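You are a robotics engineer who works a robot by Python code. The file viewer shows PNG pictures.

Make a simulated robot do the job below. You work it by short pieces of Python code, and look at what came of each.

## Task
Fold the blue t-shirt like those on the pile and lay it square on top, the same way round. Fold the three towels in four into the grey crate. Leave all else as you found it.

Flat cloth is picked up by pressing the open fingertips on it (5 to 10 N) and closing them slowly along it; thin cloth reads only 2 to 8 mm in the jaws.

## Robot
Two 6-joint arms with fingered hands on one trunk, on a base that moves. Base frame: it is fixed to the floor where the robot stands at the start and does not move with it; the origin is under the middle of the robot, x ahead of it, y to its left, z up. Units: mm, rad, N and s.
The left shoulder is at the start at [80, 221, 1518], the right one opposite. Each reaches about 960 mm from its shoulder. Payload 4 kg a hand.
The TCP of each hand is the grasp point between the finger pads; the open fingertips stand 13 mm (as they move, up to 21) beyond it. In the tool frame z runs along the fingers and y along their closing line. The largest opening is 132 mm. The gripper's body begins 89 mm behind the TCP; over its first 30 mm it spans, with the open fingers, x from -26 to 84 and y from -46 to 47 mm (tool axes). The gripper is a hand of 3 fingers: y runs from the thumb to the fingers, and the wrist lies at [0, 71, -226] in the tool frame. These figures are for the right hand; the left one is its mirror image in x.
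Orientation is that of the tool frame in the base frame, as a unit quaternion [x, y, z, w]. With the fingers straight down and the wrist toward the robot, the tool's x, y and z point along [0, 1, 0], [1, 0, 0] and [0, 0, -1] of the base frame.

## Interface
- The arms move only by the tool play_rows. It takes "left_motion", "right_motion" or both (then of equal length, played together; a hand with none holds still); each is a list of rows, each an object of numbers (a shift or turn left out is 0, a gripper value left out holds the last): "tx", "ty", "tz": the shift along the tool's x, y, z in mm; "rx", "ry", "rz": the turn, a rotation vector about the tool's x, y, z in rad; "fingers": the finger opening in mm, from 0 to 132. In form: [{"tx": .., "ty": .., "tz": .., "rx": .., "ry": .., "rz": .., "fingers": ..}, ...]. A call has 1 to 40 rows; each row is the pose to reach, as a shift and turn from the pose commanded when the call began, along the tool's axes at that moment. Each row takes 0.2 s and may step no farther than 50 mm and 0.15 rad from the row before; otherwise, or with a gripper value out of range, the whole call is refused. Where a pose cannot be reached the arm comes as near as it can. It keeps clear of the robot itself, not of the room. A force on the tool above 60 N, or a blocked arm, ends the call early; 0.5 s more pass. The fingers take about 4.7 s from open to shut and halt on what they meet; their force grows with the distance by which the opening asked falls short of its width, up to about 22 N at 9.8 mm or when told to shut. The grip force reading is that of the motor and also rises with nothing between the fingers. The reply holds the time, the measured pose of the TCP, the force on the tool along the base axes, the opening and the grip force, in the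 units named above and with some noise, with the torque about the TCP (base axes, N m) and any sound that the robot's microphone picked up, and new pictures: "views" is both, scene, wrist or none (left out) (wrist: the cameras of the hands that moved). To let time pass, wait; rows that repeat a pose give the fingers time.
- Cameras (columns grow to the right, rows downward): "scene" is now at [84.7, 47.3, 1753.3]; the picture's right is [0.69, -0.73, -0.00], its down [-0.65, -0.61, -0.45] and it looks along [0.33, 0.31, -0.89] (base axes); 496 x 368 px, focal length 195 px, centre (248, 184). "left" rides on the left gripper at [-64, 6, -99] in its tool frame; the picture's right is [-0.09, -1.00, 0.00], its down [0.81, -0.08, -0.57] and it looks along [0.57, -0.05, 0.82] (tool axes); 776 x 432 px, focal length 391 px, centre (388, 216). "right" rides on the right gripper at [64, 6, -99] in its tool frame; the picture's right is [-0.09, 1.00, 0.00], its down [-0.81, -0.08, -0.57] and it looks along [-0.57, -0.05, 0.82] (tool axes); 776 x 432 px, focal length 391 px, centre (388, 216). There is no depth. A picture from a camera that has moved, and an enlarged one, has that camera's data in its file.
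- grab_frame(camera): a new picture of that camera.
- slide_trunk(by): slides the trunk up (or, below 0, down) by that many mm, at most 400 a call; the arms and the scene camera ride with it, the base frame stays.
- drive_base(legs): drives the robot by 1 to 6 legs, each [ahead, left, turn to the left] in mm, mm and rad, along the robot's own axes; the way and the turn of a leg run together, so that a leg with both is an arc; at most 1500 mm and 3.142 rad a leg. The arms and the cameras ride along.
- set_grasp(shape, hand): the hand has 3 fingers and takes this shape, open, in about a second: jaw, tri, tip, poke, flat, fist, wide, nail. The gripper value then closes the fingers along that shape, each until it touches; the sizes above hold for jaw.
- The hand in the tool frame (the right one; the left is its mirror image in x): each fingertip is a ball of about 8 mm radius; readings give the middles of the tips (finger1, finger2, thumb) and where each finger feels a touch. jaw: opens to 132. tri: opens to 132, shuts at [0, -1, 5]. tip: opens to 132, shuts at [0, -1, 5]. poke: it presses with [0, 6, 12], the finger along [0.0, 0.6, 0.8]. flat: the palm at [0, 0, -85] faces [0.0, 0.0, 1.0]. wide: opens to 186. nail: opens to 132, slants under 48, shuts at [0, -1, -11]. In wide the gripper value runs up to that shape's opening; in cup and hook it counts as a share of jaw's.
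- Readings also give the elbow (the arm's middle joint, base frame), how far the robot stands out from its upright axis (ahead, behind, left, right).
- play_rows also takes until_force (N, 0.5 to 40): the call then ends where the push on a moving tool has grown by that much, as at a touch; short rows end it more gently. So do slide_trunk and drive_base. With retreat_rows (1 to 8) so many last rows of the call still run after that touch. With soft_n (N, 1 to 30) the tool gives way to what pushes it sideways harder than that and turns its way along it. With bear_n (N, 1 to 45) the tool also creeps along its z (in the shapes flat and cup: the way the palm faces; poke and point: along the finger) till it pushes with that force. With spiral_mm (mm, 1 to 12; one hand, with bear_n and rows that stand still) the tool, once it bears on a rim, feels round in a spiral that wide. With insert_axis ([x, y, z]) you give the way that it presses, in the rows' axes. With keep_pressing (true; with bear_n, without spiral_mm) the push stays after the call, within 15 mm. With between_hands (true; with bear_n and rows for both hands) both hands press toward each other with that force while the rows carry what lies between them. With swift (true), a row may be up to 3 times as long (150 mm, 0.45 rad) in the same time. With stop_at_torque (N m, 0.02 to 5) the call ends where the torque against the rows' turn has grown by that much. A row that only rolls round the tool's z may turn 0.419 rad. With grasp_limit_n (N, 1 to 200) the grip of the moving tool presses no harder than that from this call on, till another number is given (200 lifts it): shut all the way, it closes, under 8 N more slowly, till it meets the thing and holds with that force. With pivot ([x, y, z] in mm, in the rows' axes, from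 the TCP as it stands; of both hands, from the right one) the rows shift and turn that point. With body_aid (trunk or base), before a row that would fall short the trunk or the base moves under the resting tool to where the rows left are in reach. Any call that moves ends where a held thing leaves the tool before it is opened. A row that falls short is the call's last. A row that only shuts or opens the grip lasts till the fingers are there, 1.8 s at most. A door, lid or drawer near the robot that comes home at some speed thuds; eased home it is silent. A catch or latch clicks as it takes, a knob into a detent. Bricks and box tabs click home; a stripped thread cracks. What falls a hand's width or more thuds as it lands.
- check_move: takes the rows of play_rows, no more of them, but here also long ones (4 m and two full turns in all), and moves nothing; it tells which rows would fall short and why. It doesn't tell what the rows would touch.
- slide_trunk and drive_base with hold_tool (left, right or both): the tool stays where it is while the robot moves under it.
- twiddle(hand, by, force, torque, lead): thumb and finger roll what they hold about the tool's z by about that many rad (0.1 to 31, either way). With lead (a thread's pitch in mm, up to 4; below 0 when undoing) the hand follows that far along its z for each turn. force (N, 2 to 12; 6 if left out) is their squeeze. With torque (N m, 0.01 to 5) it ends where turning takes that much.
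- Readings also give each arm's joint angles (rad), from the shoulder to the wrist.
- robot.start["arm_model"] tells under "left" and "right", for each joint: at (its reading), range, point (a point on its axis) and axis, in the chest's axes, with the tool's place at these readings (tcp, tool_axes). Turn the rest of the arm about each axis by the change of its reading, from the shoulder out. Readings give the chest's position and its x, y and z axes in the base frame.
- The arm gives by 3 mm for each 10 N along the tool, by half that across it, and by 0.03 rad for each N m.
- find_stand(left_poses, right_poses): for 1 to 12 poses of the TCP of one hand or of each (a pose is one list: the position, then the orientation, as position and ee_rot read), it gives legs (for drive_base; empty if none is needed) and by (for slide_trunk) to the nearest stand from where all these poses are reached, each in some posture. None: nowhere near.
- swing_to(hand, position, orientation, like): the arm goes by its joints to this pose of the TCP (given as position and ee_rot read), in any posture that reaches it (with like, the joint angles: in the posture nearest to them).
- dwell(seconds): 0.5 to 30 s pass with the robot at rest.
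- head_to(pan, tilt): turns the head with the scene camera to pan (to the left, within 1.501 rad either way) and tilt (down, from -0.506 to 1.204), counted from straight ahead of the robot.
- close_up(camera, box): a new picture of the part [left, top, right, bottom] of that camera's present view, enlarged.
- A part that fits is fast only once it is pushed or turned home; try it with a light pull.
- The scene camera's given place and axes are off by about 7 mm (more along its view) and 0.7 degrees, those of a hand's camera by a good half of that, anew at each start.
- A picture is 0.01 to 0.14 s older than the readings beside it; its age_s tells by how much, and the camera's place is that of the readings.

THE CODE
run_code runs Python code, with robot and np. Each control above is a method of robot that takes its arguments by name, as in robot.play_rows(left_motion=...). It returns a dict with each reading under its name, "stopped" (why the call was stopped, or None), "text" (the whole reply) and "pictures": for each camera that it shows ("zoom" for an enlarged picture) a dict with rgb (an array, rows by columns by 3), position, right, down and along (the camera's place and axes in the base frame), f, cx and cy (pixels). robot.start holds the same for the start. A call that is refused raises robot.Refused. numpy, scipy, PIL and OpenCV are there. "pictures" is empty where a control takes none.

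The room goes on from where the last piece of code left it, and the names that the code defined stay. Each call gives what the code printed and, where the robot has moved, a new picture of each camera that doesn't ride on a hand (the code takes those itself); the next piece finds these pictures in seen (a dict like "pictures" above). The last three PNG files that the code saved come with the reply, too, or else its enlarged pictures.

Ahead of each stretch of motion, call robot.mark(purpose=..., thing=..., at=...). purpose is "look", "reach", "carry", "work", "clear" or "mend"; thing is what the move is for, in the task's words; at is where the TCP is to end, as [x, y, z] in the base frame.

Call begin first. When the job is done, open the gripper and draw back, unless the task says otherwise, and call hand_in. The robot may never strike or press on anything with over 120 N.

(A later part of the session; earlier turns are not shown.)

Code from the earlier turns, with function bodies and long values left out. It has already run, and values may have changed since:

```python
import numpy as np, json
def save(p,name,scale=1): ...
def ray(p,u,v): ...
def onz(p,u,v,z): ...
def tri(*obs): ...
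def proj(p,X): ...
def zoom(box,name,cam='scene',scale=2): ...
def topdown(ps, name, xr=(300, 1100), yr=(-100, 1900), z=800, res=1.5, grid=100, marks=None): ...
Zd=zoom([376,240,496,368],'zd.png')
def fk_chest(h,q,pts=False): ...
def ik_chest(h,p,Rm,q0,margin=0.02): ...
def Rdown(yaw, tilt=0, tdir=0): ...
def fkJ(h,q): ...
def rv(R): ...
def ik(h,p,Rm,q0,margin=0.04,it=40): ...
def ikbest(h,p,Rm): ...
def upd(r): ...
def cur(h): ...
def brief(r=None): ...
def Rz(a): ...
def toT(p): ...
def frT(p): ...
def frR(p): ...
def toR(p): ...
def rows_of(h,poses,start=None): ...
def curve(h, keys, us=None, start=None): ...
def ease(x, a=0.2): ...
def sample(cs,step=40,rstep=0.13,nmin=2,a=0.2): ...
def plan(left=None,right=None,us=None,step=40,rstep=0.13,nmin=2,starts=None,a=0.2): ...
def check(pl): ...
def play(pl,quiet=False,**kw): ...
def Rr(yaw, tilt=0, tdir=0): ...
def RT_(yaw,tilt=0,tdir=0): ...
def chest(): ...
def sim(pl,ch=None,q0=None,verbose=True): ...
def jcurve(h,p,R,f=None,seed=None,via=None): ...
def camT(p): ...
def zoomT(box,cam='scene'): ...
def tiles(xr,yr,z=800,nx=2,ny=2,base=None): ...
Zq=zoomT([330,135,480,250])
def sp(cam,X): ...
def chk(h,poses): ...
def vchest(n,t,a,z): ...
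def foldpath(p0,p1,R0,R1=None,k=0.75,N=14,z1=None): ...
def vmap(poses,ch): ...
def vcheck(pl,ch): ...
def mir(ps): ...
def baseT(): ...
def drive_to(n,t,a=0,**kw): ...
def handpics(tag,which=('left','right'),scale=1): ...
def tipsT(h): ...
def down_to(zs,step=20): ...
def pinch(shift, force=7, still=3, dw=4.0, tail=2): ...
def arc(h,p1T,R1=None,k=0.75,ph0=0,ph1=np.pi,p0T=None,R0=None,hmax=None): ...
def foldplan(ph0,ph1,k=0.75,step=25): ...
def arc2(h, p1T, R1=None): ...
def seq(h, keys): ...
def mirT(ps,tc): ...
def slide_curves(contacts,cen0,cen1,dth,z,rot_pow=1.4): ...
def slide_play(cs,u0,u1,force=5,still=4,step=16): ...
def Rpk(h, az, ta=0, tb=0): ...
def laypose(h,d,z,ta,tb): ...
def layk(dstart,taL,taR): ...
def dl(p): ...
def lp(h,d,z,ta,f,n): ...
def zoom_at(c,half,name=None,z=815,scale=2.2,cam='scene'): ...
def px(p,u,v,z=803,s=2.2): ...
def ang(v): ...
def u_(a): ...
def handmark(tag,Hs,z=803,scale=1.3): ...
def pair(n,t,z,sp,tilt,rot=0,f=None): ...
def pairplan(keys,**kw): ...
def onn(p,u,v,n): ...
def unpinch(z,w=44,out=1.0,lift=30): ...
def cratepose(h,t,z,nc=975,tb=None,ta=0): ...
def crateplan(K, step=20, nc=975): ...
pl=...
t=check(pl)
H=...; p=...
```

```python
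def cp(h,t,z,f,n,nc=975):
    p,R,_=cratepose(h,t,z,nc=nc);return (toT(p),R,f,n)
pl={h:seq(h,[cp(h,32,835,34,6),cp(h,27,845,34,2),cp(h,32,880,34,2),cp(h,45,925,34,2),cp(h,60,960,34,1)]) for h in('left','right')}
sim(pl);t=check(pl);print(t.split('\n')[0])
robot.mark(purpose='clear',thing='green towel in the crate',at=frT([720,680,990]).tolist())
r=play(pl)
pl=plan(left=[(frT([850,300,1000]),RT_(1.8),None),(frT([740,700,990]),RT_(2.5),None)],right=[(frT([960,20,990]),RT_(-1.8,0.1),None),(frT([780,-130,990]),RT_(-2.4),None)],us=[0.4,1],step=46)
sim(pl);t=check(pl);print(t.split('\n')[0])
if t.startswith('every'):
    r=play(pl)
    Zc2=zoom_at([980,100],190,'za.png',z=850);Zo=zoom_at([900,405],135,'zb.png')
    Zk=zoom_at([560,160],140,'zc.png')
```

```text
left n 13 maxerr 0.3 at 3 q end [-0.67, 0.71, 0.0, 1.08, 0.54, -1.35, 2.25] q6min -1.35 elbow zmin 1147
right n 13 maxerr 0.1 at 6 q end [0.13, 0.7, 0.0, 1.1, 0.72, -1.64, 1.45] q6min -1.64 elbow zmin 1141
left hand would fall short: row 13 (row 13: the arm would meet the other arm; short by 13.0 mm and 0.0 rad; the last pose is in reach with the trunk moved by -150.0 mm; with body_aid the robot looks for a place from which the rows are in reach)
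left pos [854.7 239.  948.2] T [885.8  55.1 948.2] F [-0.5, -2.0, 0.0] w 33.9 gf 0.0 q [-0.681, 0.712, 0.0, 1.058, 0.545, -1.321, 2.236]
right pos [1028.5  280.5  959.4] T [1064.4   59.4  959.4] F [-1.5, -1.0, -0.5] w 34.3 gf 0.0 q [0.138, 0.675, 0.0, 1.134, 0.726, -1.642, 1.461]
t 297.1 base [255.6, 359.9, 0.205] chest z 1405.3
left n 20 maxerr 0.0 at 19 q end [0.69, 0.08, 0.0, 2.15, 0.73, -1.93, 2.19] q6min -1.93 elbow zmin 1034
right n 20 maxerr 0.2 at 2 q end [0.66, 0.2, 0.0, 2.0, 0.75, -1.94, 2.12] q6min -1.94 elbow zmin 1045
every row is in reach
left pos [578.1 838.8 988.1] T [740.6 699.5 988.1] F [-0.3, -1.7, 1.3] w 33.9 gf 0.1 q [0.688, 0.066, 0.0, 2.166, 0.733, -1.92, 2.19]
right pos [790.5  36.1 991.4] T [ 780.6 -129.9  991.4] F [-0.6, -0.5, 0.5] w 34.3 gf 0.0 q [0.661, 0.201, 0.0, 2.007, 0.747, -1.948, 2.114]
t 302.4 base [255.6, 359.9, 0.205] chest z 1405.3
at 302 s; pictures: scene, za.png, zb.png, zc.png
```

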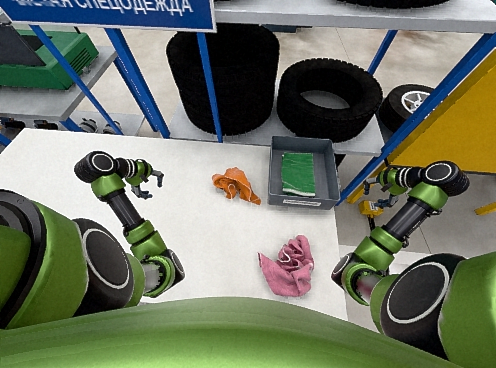

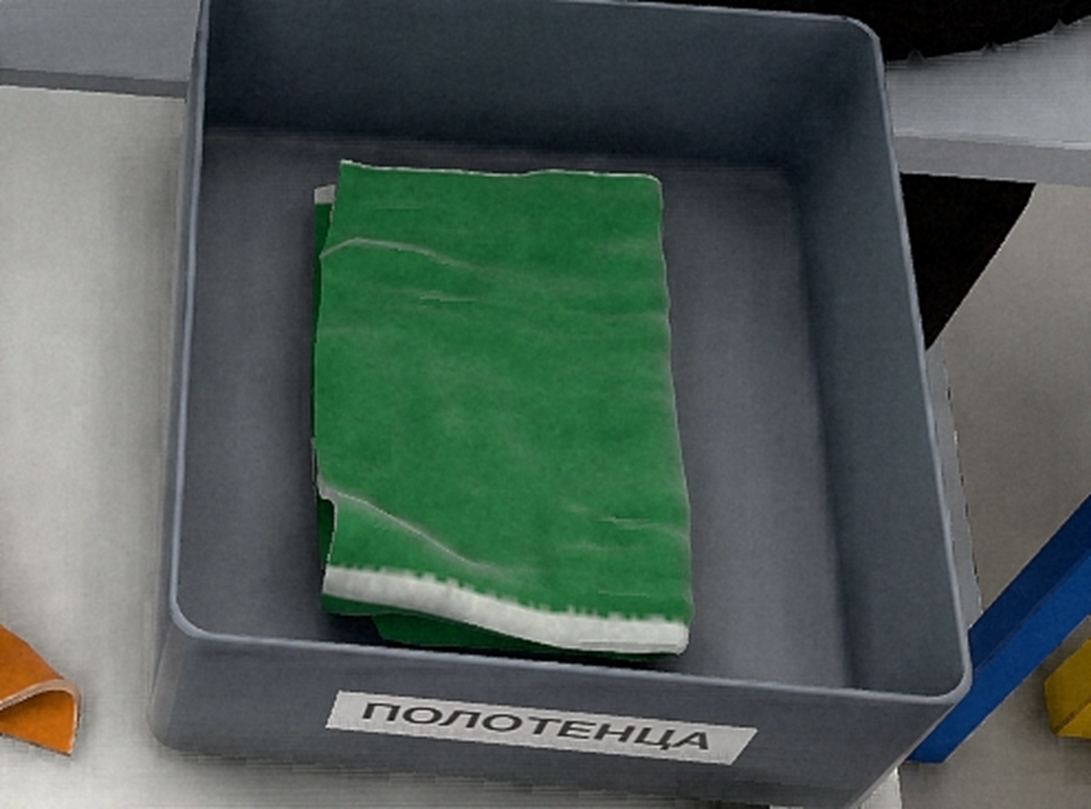

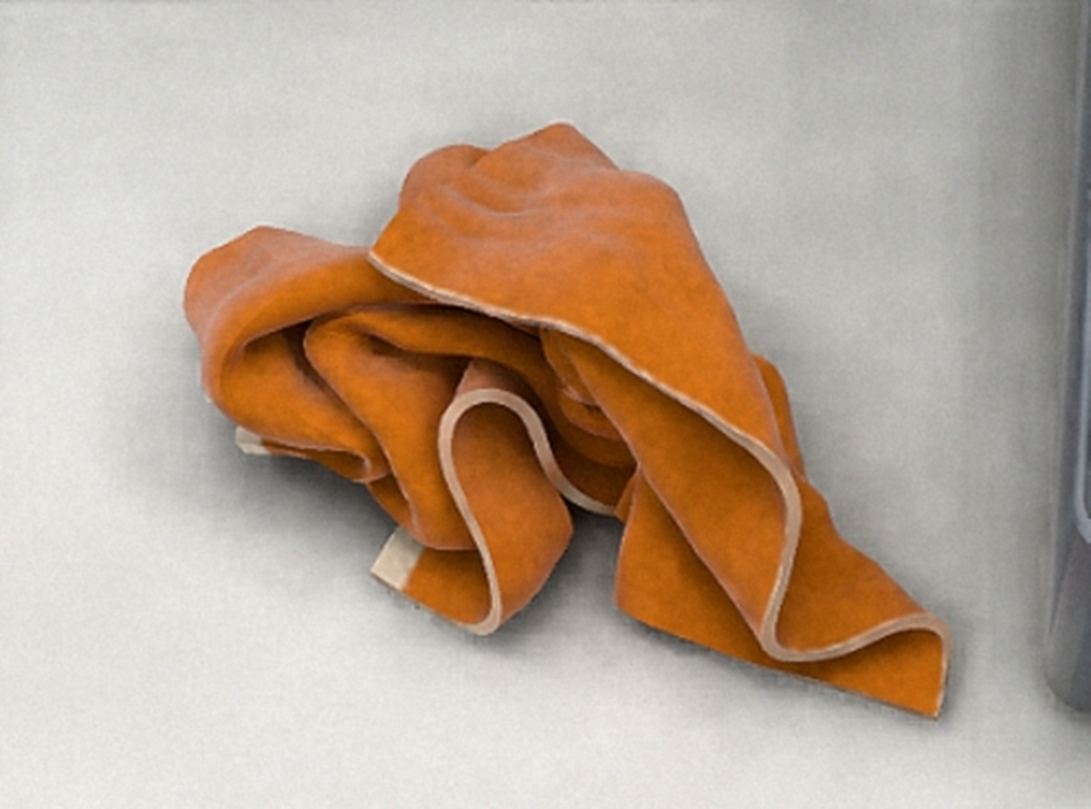

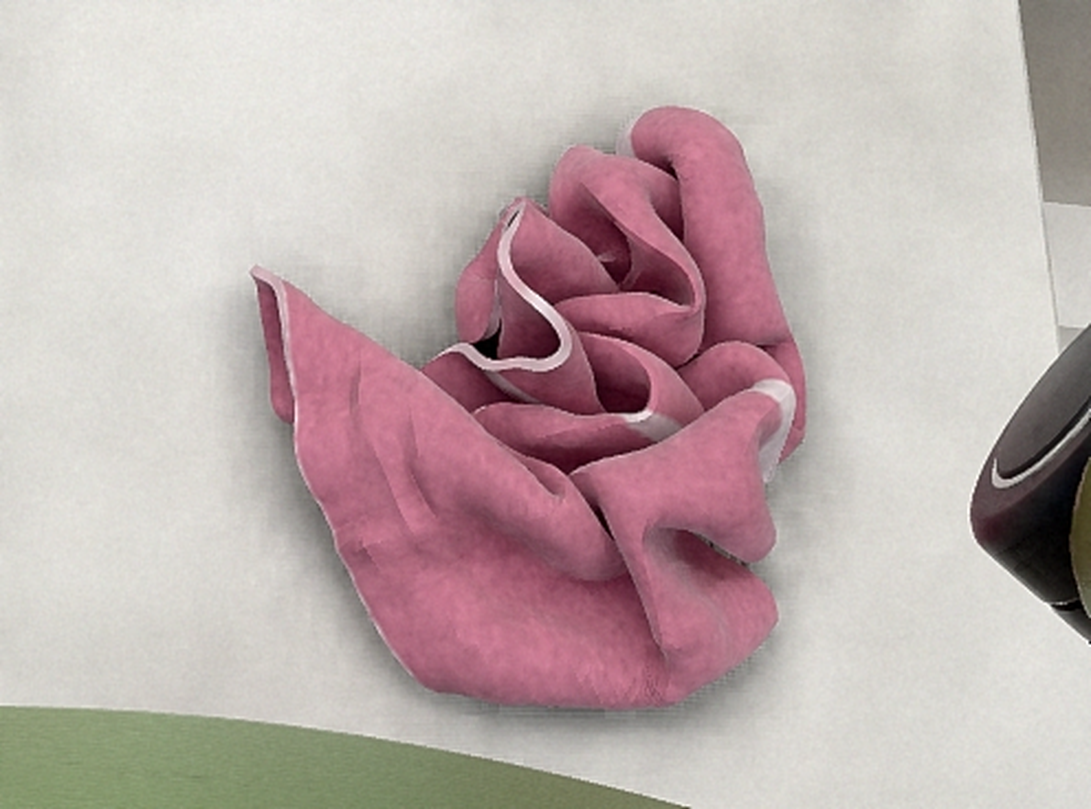

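```python
def q_(p,u,v,s=2.2): return (p,u/s,v/s)
print('P2',tri(q_(Zo,371,257),q_(Zq,258,122,2),q_(camT(Zd),0,0,2)) if False else tri(q_(Zo,371,257),q_(Zq,258,122,2)))
print('P1',tri(q_(Zo,938,716),q_(Zq,450,279,2)))
print('arch',tri(q_(Zo,945,628),q_(Zq,448,250,2)))
print('dip',tri(q_(Zo,778,655),q_(Zq,404,258,2)))
print('roof',tri(q_(Zo,793,490),q_(Zq,423,198,2)))
print('white corner',tri(q_(Zo,371,572),q_(Zq,240,235,2)))
print('long edge bend',tri(q_(Zo,618,605),q_(Zq,328,245,2)))
Zo2=zoom_at([955,420],70,'za.png',z=850);Zo3=zoom_at([830,320],70,'zb.png',z=810)
H=handpics('h3',which=('left',),scale=1.3)
```

```text
P2 (array([905.7, 464.8, 870. ]), [2.5, 2.5])
P1 (array([801. , 282.8, 801.9]), [1.3, 1.3])
arch (array([826.6, 282.8, 810. ]), [1.4, 1.4])
dip (array([808. , 331.9, 819.4]), [0.9, 0.9])
roof (array([843.6, 331.2, 859.5]), [1.8, 1.8])
white corner (array([832. , 460.2, 801.5]), [0.8, 0.8])
long edge bend (array([828.1, 382.9, 801.8]), [0.9, 0.9])
at 302 s; pictures: za.png, zb.png, h3.png
```

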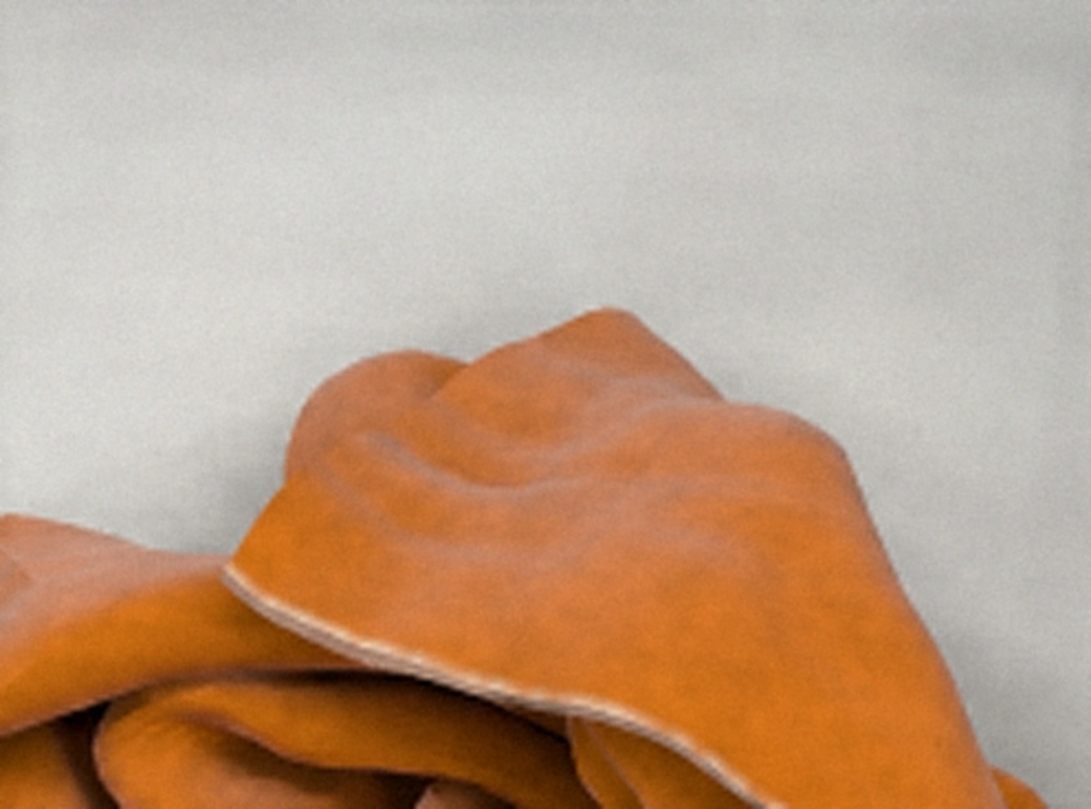

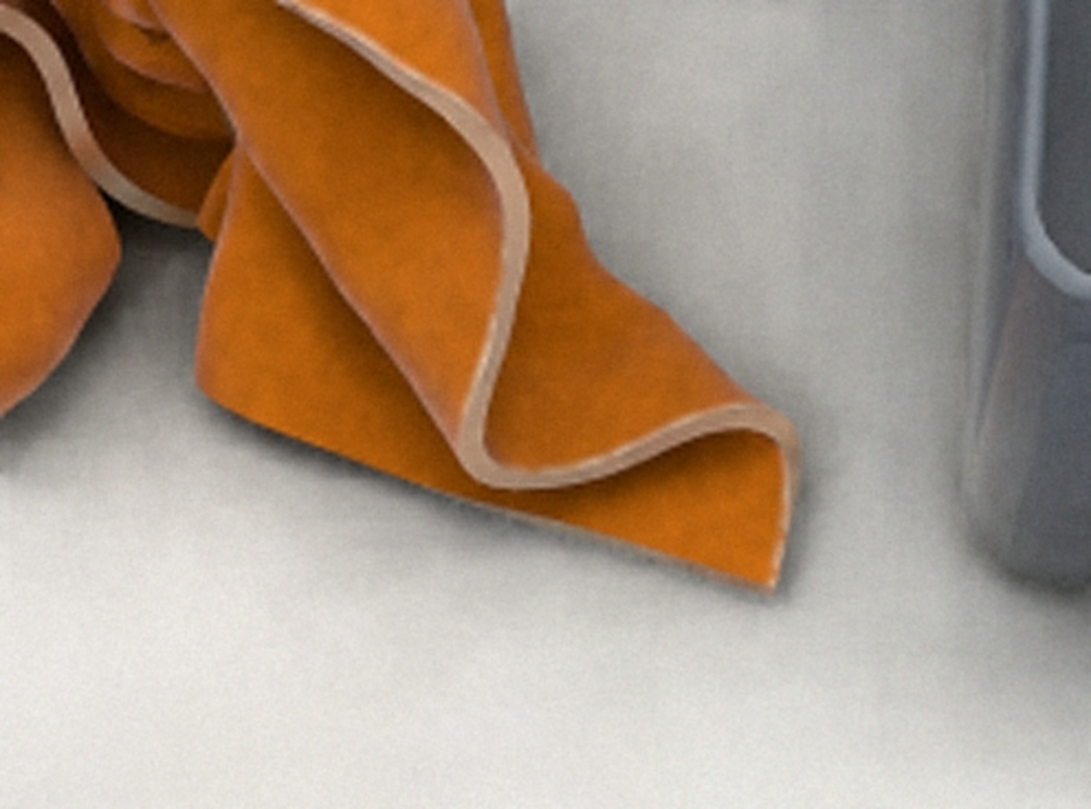

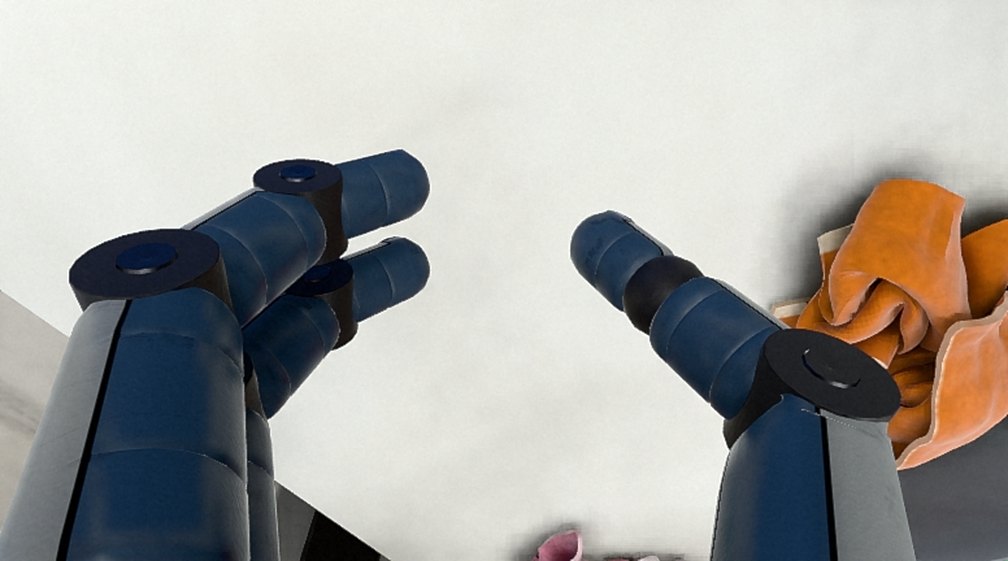

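```python
Rg=RT_(2.2,0.5,2.2-np.pi);g=frT([908,457,870]);pre=g-Rg[:,2]*55
pl=plan(left=[(frT([830,600,965]),RT_(2.35,0.25,-0.94),None),(pre,Rg,44)],step=40)
sim(pl);t=check(pl);print(t.split('\n')[0])
if t.startswith('every'):
    robot.mark(purpose='reach',thing='corner of the orange towel',at=g.tolist())
    r=play(pl)
    H=handpics('h3',which=('left',),scale=1.5);print(tipsT('left'))
    Zo4=zoom_at([915,450],90,'za.png',z=860)
```

```text
left n 9 maxerr 0.3 at 0 q end [0.25, 0.06, 0.0, 1.76, 1.1, -1.32, 1.96] q6min -1.90 elbow zmin 1034
every row is in reach
left pos [772.2 654.1 916.7] T [891.8 478.3 916.7] F [-0.9, -4.3, 2.0] w 42.7 gf 0.0 q [0.251, 0.051, 0.0, 1.775, 1.096, -1.328, 1.962]
right pos [790.5  35.8 991.4] T [ 780.5 -130.2  991.4] F [-0.8, -0.3, 0.4] w 34.3 gf 0.0 q [0.661, 0.199, 0.0, 2.007, 0.747, -1.948, 2.114]
t 304.9 base [255.6, 359.9, 0.205] chest z 1405.3
[[886.9 504.2 897.3]
 [868.  490.3 897.8]
 [908.7 454.7 928.6]]
at 305 s; pictures: scene, h3.png, za.png
```

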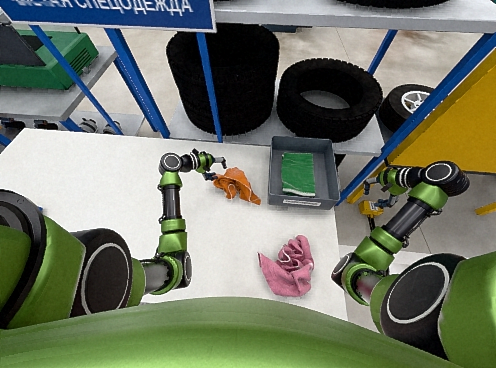

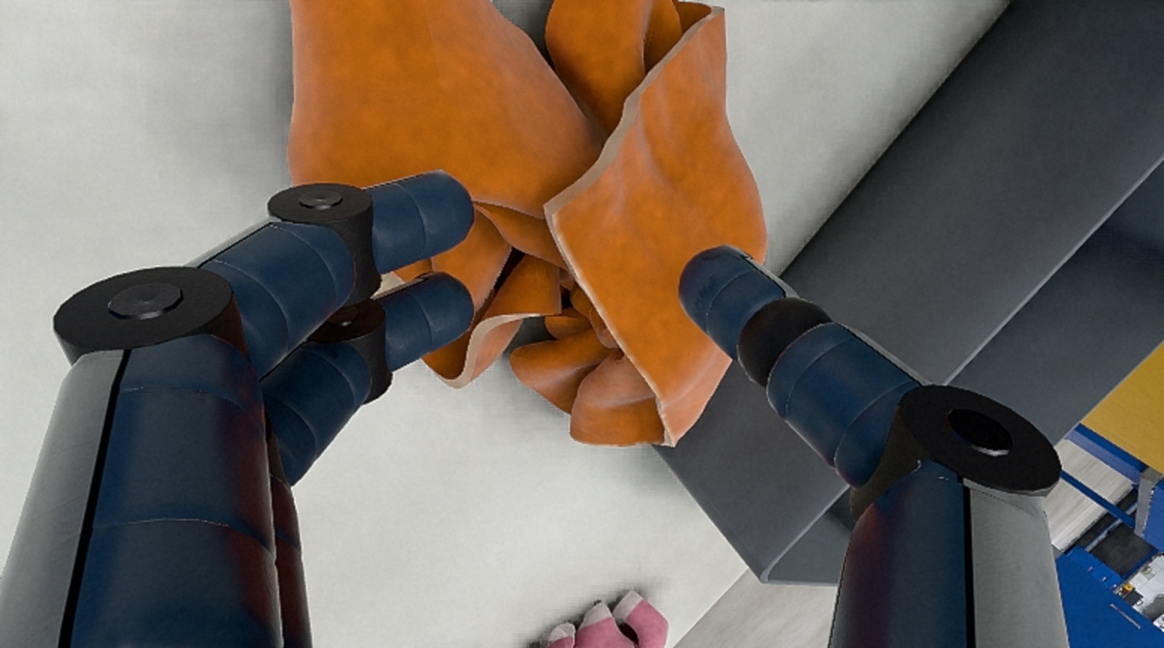

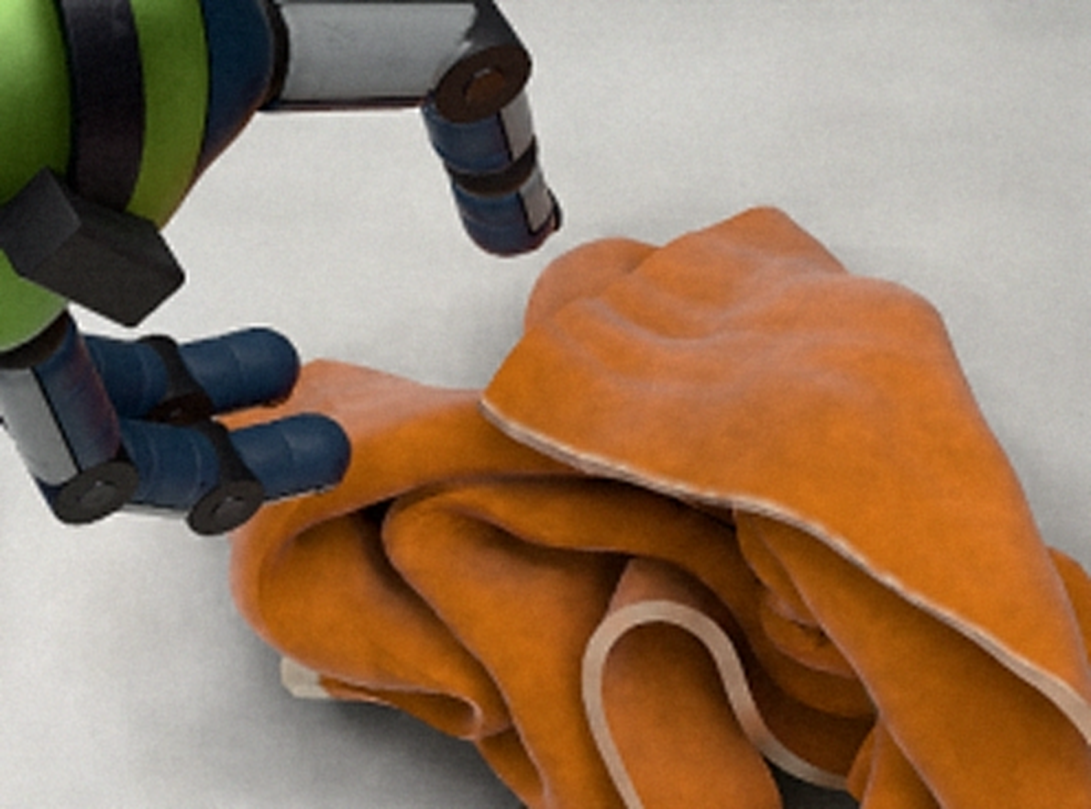

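```python
P2,e=tri(q_(Zo4,482,403),q_(H['left'],545,208,1.5));print(P2,e)
print('edge pt',tri(q_(Zo4,740,505),q_(H['left'],610,335,1.5)))
Rg=RT_(2.15,0.7,2.15-np.pi);gT=P2+u_(-1.1)*22+[0,0,3];g=frT(gT);print(gT)
pl=plan(left=[(g-Rg[:,2]*28,Rg,46),(g,Rg,46)],step=14)
sim(pl);r=play(pl,quiet=True)
H=handpics('h1',which=('left',),scale=1.3)
r=upd(robot.play_rows(left_motion=[{'fingers':f} for f in(38,30,22,14,6,0,0)]));brief(r)
H=handpics('h2',which=('left',),scale=1.3)
```

```text
[899.7 464.8 872.3] [2.4, 2.4]
edge pt (array([877.8, 411.1, 872.6]), [5.3, 5.3])
[909.7 445.2 875.3]
left n 8 maxerr 0.2 at 5 q end [0.24, 0.08, 0.0, 1.51, 1.38, -1.23, 1.65] q6min -1.32 elbow zmin 1033
left pos [796.2 625.3 876.2] T [909.3 445.1 876.2] F [-1.7, -5.3, 2.7] w 0.0 gf 22.5 q [0.239, 0.061, 0.0, 1.532, 1.384, -1.237, 1.649]
right pos [790.6  35.8 991.3] T [ 780.6 -130.2  991.3] F [-0.8, -0.3, 0.5] w 34.3 gf 0.1 q [0.661, 0.199, 0.0, 2.007, 0.747, -1.948, 2.114]
t 310.6 base [255.6, 359.9, 0.205] chest z 1405.3
at 311 s; pictures: scene, h1.png, h2.png
```

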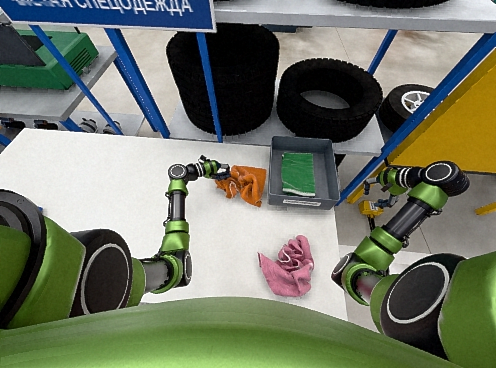

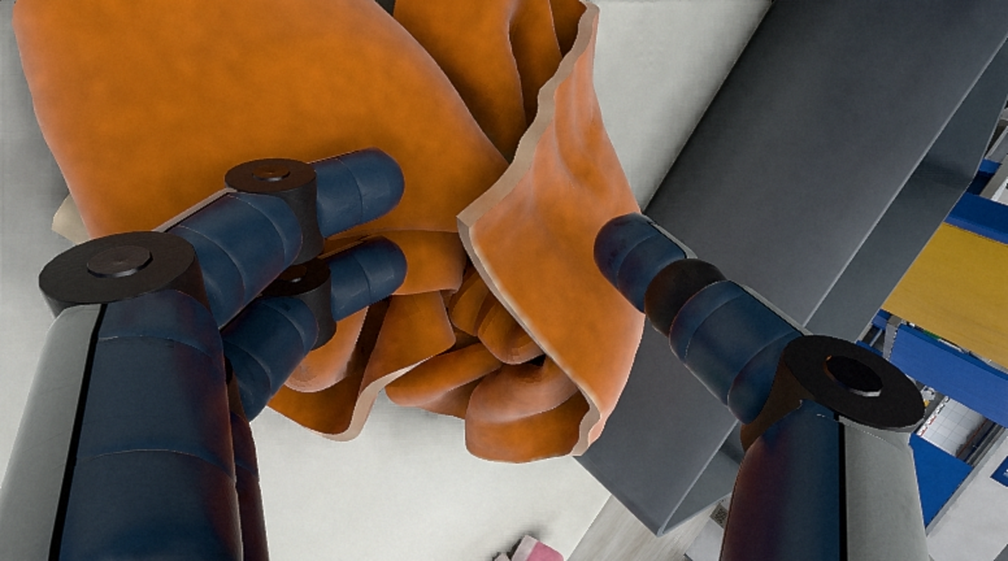

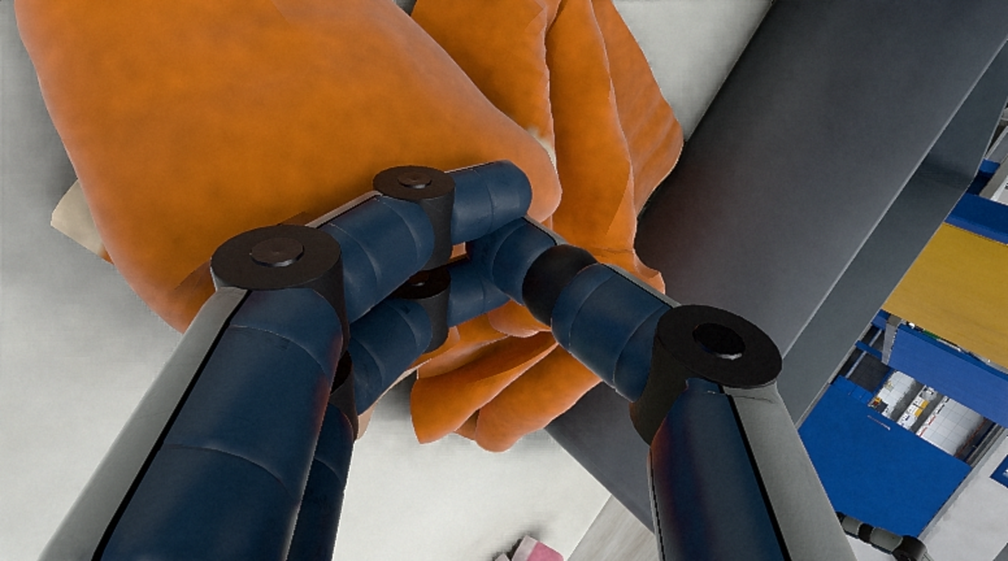

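```python
Zo5=zoom_at([930,390],160,'za.png',z=820)
topdown([Zo5],'t4.png',xr=(760,1120),yr=(220,580),res=0.4,z=803,grid=50);
```

```text
at 312 s; pictures: za.png, t4.png
```

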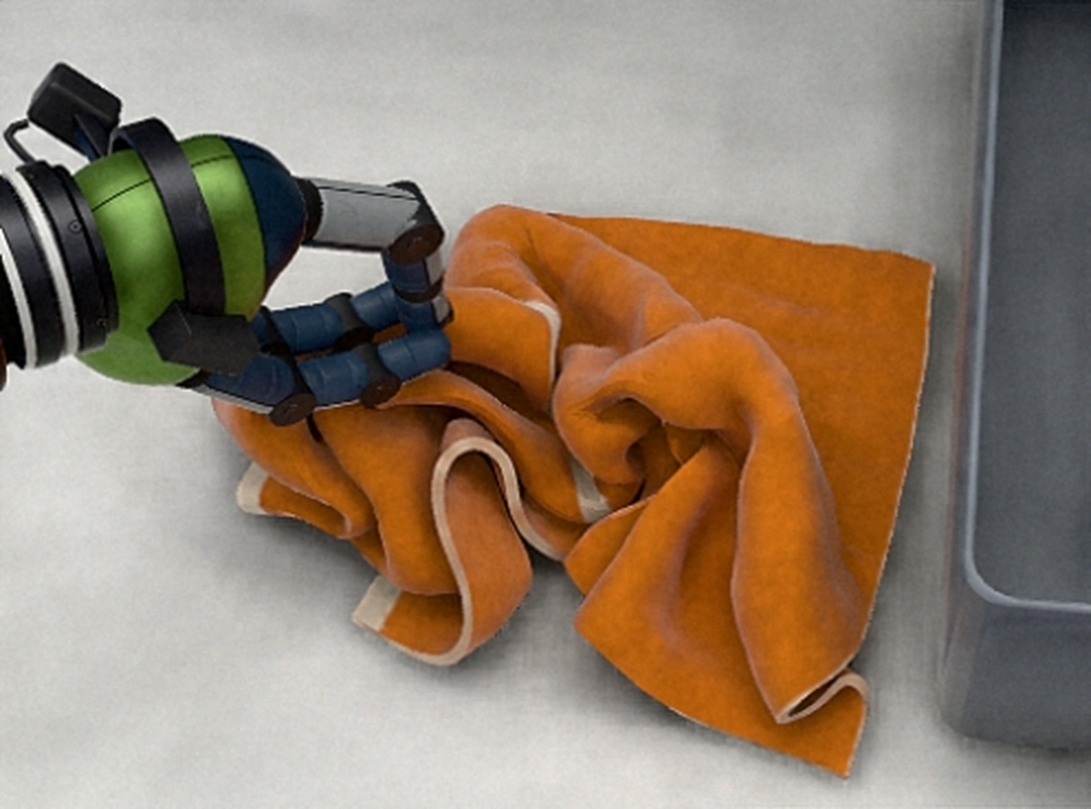

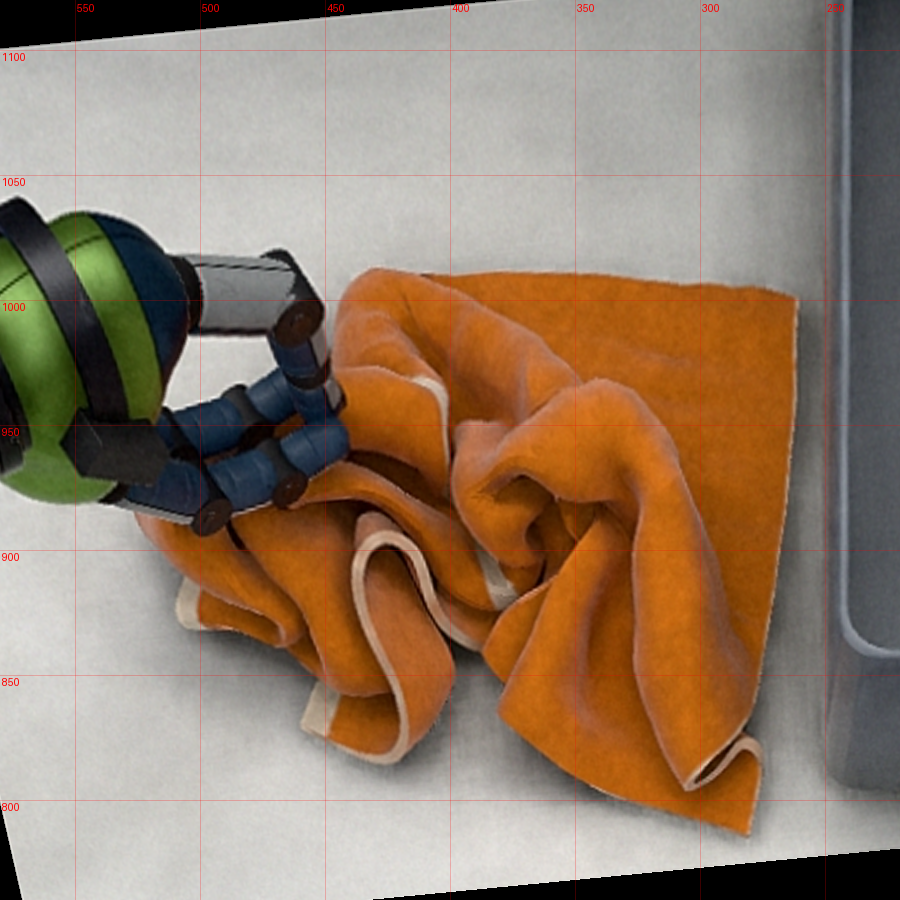

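```python
cR0=np.array([814,345.]);cL0=np.array([970,316.])
def piv(h):
    def fn(u):
        cR=cR0+np.array([-25,45])*u;a0=np.arctan2(*(cL0-cR0)[::-1]);a=a0+(1.25-a0)*u;d=159+(236-159)*min(1,u*1.4)
        p=cR if h=='right' else cR+d*np.array([np.cos(a),np.sin(a)])
        yaw=(-2.25 if h=='right' else 1.05)+(a-a0)*0.95
        return frT([p[0],p[1],818]),RT_(yaw),None
    return fn
PV={h:piv(h) for h in('left','right')}
pl0=plan(left=[(frT([925,420,915]),RT_(1.7,0.35,-0.9),12),(frT([966,325,895]),RT_(1.1),24),(frT([970,316,860]),RT_(1.05),24)],
         right=[(frT([740,60,985]),RT_(-2.3),25),(frT([790,300,935]),RT_(-2.25),14),(frT([814,345,865]),RT_(-2.25),14)],us=[0.4,0.8,1],step=40)
res=sim(pl0);pl1=sample(PV,16,0.08);sim(pl1,q0={h:res[h][1][-1] for h in res})
print(check({h:pl0[h]+pl1[h] for h in pl0}).split('\n')[0:2]);print([toT(pl1[h][-1][0]) for h in pl1])
```

```text
left n 23 maxerr 0.3 at 19 q end [-0.22, 0.74, 0.0, 0.74, 0.67, -1.68, 1.29] q6min -1.79 elbow zmin 1035
right n 23 maxerr 0.3 at 20 q end [-0.53, 0.13, 0.0, 1.7, 0.24, -1.18, 2.76] q6min -1.95 elbow zmin 1028
left n 32 maxerr 0.3 at 14 q end [0.34, 0.14, 0.0, 1.55, 0.62, -1.36, 2.04] q6min -1.52 elbow zmin 1040
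right n 32 maxerr 0.3 at 31 q end [-0.54, 0.34, 0.0, 1.28, 0.7, -1.7, 1.5] q6min -1.70 elbow zmin 1037
['every row is in reach', 'left fingertips at the last pose, as now bent (base frame): [[720.0, 794.0, 813.0], [708.0, 773.0, 813.0], [721.0, 780.0, 815.0]]']
[array([863.4, 614. , 818. ]), array([789., 390., 818.])]
at 312 s; pictures: scene
```

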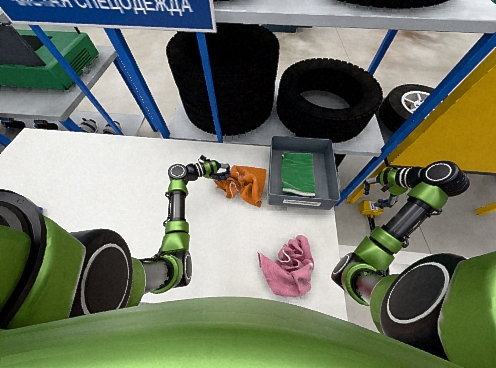

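```python
robot.mark(purpose='reach',thing='plain end of the orange towel',at=frT([970,316,817]).tolist())
r=play(pl0)
H=handpics('h1');handmark('h1',H)
```

```text
left pos [883.  512.  859.3] T [970.5 316.2 859.3] F [-0.7, -1.3, 0.1] w 22.8 gf 0.0 q [-0.229, 0.723, 0.0, 0.777, 0.668, -1.702, 1.302]
right pos [722.6 508.4 866.2] T [812.9 346.2 866.2] F [-1.1, -2.2, -0.1] w 15.0 gf 0.0 q [-0.538, 0.117, 0.0, 1.728, 0.246, -1.187, 2.772]
t 317.4 base [255.6, 359.9, 0.205] chest z 1405.3
at 317 s; pictures: scene, h1.png
```

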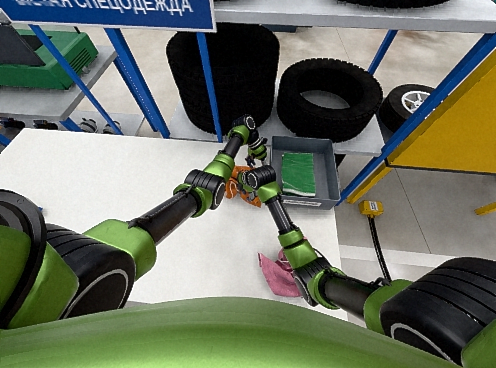

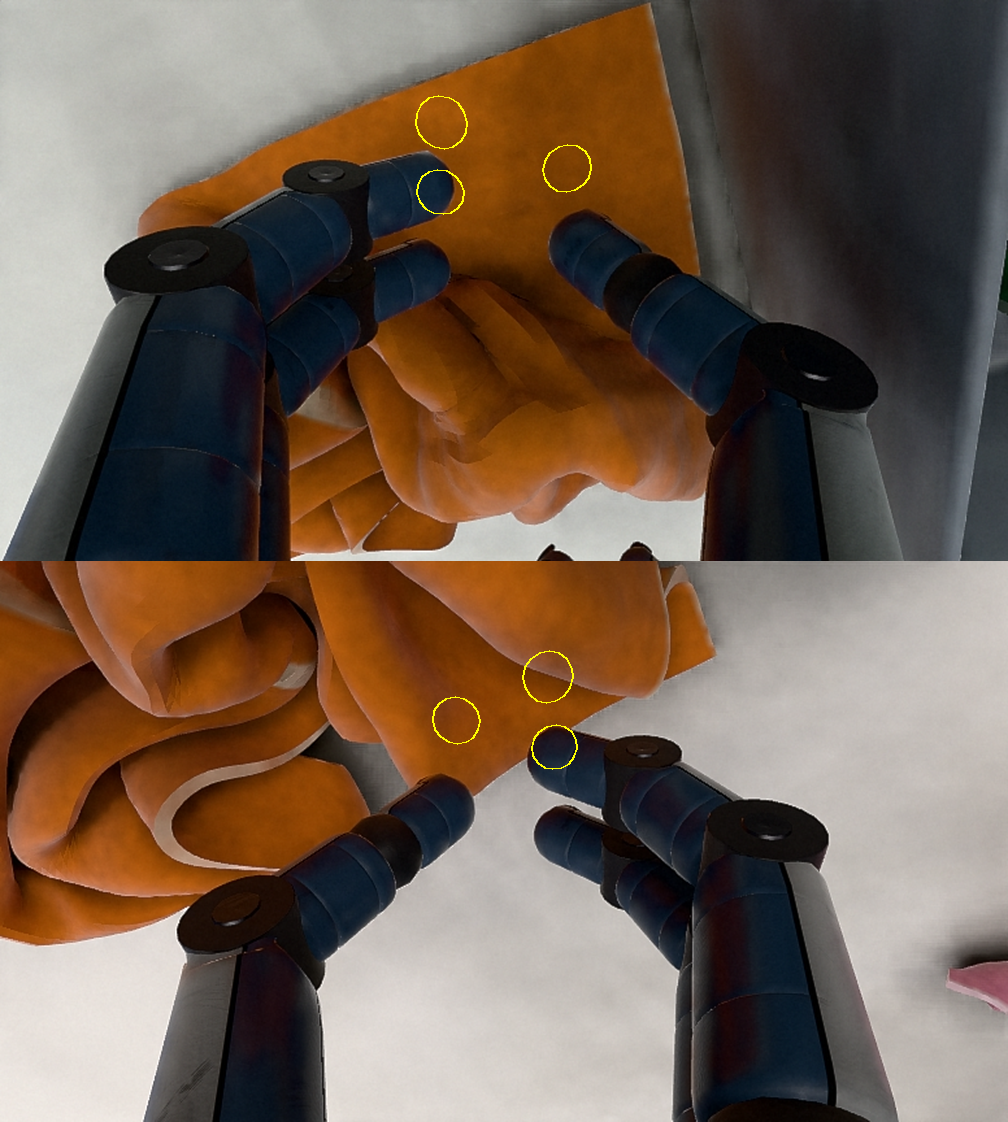

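```python
cR0=np.array([824,354.]);cL0=np.array([970,316.])
def piv(h):
    def fn(u):
        cR=cR0+np.array([-30,40])*u;v=cL0-cR0;a0=np.arctan2(v[1],v[0]);d0=np.linalg.norm(v);a=a0+(1.22-a0)*u;d=d0+(222-d0)*min(1,u*1.4)
        p=cR if h=='right' else cR+d*np.array([np.cos(a),np.sin(a)])
        yaw=(-2.25 if h=='right' else 1.05)+(a-a0)*0.95
        return frT([p[0],p[1],818]),RT_(yaw),None
    return fn
PV={h:piv(h) for h in('left','right')}
r=play(plan(left=[(frT([970,316,840]),None,None),(frT([970,316,818]),None,None)],right=[(frT([823,355,845]),None,None),(frT([824,354,818]),None,None)],us=[0.5,1],step=14))
robot.mark(purpose='work',thing='turn the orange towel round',at=frT([870,602,817]).tolist())
r=slide_play(PV,0,1.0,force=4,still=3,step=18)
H=handpics('h3',scale=1.0)
Zo5=zoom_at([790,500],200,'za.png',z=820)
```

```text
left pos [882.7 511.7 818.2] T [970.1 316.  818.2] F [0.0, -1.0, 1.2] w 23.1 gf 0.0 q [-0.229, 0.792, 0.0, 0.52, 0.661, -1.553, 1.187]
right pos [731.9 518.3 819.7] T [824.  353.9 819.7] F [-1.0, -1.5, 5.5] w 15.4 gf 0.0 q [-0.539, 0.14, 0.0, 1.56, 0.265, -1.044, 2.731]
t 319.1 base [255.6, 359.9, 0.205] chest z 1405.4
left pos [726.2 772.3 817. ] T [871.5 603.5 817. ] F [0.6, -2.7, 4.9] w 23.4 gf 0.1 q [0.314, 0.127, 0.0, 1.567, 0.6, -1.318, 2.094]
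right pos [694.  551.7 819.2] T [794.  394.5 819.2] F [0.7, -1.4, 4.3] w 14.7 gf 0.1 q [-0.55, 0.354, 0.0, 1.265, 0.695, -1.719, 1.468]
t 325.5 base [255.6, 359.9, 0.205] chest z 1405.3
at 326 s; pictures: scene, h3.png, za.png
```

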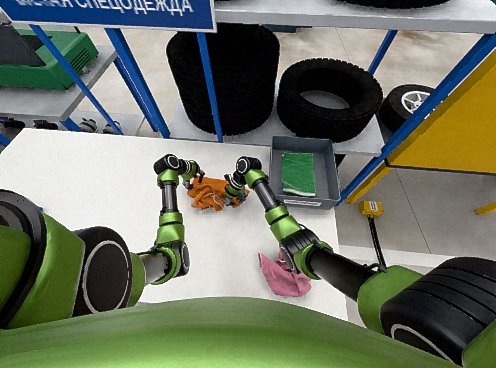

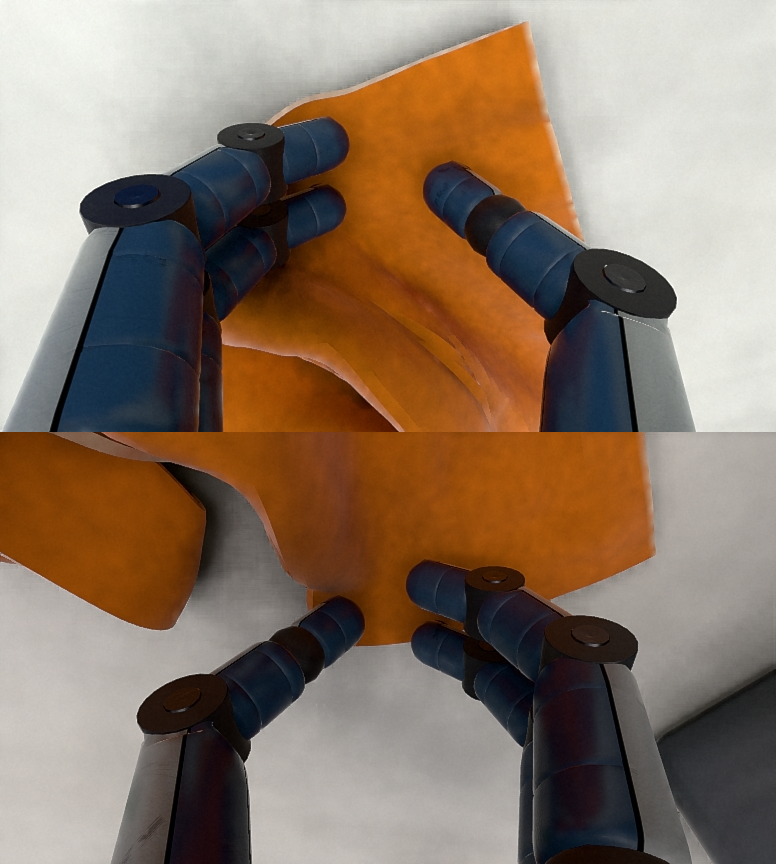

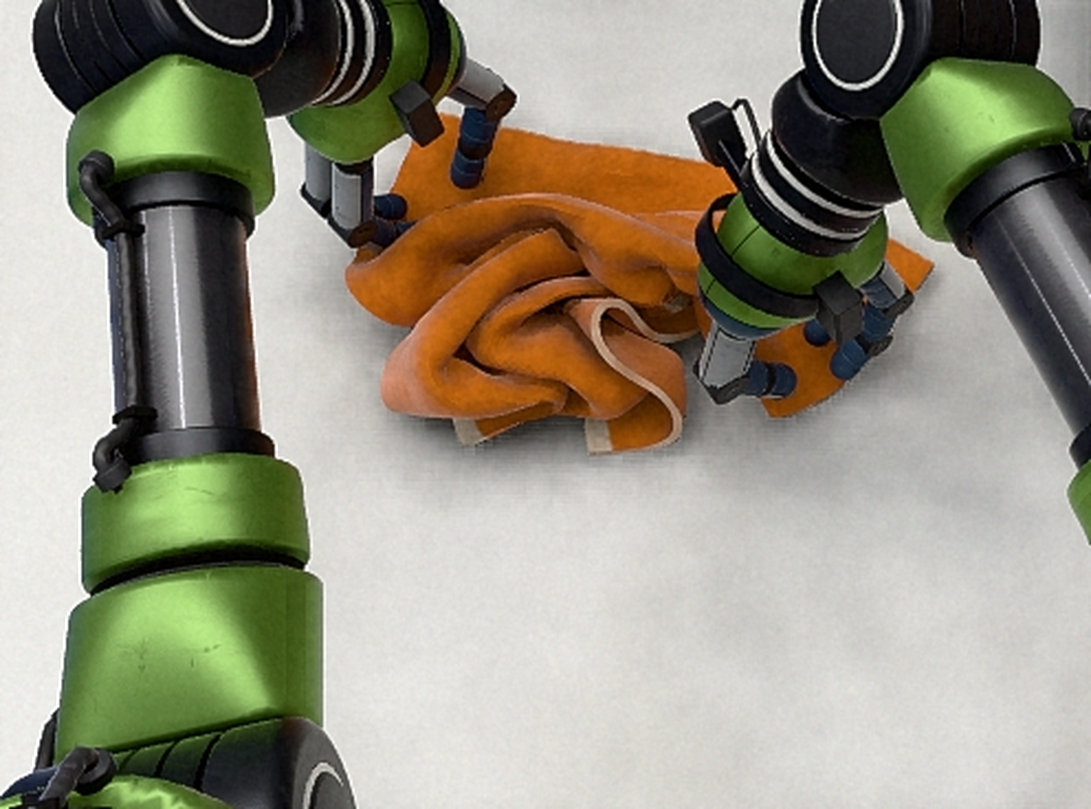

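```python
P2=onz(H['left'],527,22,804);P2e=onz(H['left'],578,235,804);P2l=onz(H['left'],330,98,804)
P1=onz(H['right'],655,553-432,804);P1e=onz(H['right'],645,2,804);P1l=onz(H['right'],560,592-432,804)
print(P2,ang(P2e-P2),ang(P2l-P2),P1,ang(P1e-P1),ang(P1l-P1),'scene',px(Zo5,934,263),px(Zo5,460,117),px(Zo5,700,163))
def corner_grasp(C,ae,al,de=37,dl_=20): return C+u_(ae)*de+u_(al)*dl_
gL=corner_grasp(P2,ang(P2e-P2),ang(P2l-P2));gR=corner_grasp(P1,ang(P1e-P1),ang(P1l-P1))
yL=ang(P2-P2e);yR=ang(P1-P1e);print(gL,gR,yL,yR)
pL=toT(cur('left')[0]);pR=toT(cur('right')[0])
pl=plan(left=[(frT(pL+[3,0,22]),None,None),(frT(np.r_[gL[:2],852]),RT_(yL),36)],right=[(frT(pR+[3,0,22]),None,None),(frT(np.r_[gR[:2],852]),RT_(yR),36)],us=[0.25,1],step=20,rstep=0.14)
sim(pl);t=check(pl);print(t.split('\n')[0])
if t.startswith('every'):
    robot.mark(purpose='reach',thing='two corners of the orange towel',at=frT(np.r_[gL[:2],816]).tolist())
    r=play(pl);H=handpics('h1');handmark('h1',H)
```

```text
[927.6 621.1 804. ] -1.73 2.9 [856.9 341.3 804. ] 1.07 2.67 scene [866.8 336.1 803. ] [931.4 602.4 803. ] [915.1 467.2 803. ]
[902.3 589.3 804. ] [856.8 382.9 804. ] 1.41 -2.07
left n 23 maxerr 0.2 at 13 q end [0.27, 0.41, 0.0, 1.26, 0.67, -1.93, 1.3] q6min -1.93 elbow zmin 1040
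right n 23 maxerr 0.2 at 13 q end [-0.53, 0.29, 0.0, 1.45, 0.38, -1.15, 2.55] q6min -1.76 elbow zmin 1057
every row is in reach
left pos [758.3 764.3 851.3] T [901.3 589.  851.3] F [-1.1, -1.4, -0.1] w 35.3 gf 0.0 q [0.271, 0.398, 0.0, 1.299, 0.672, -1.937, 1.316]
right pos [757.7 552.9 850.7] T [856.5 382.4 850.7] F [-1.1, -1.8, -0.3] w 34.6 gf 0.1 q [-0.532, 0.276, 0.0, 1.471, 0.372, -1.15, 2.546]
t 331.5 base [255.6, 359.9, 0.205] chest z 1405.3
at 332 s; pictures: scene, h1.png
```

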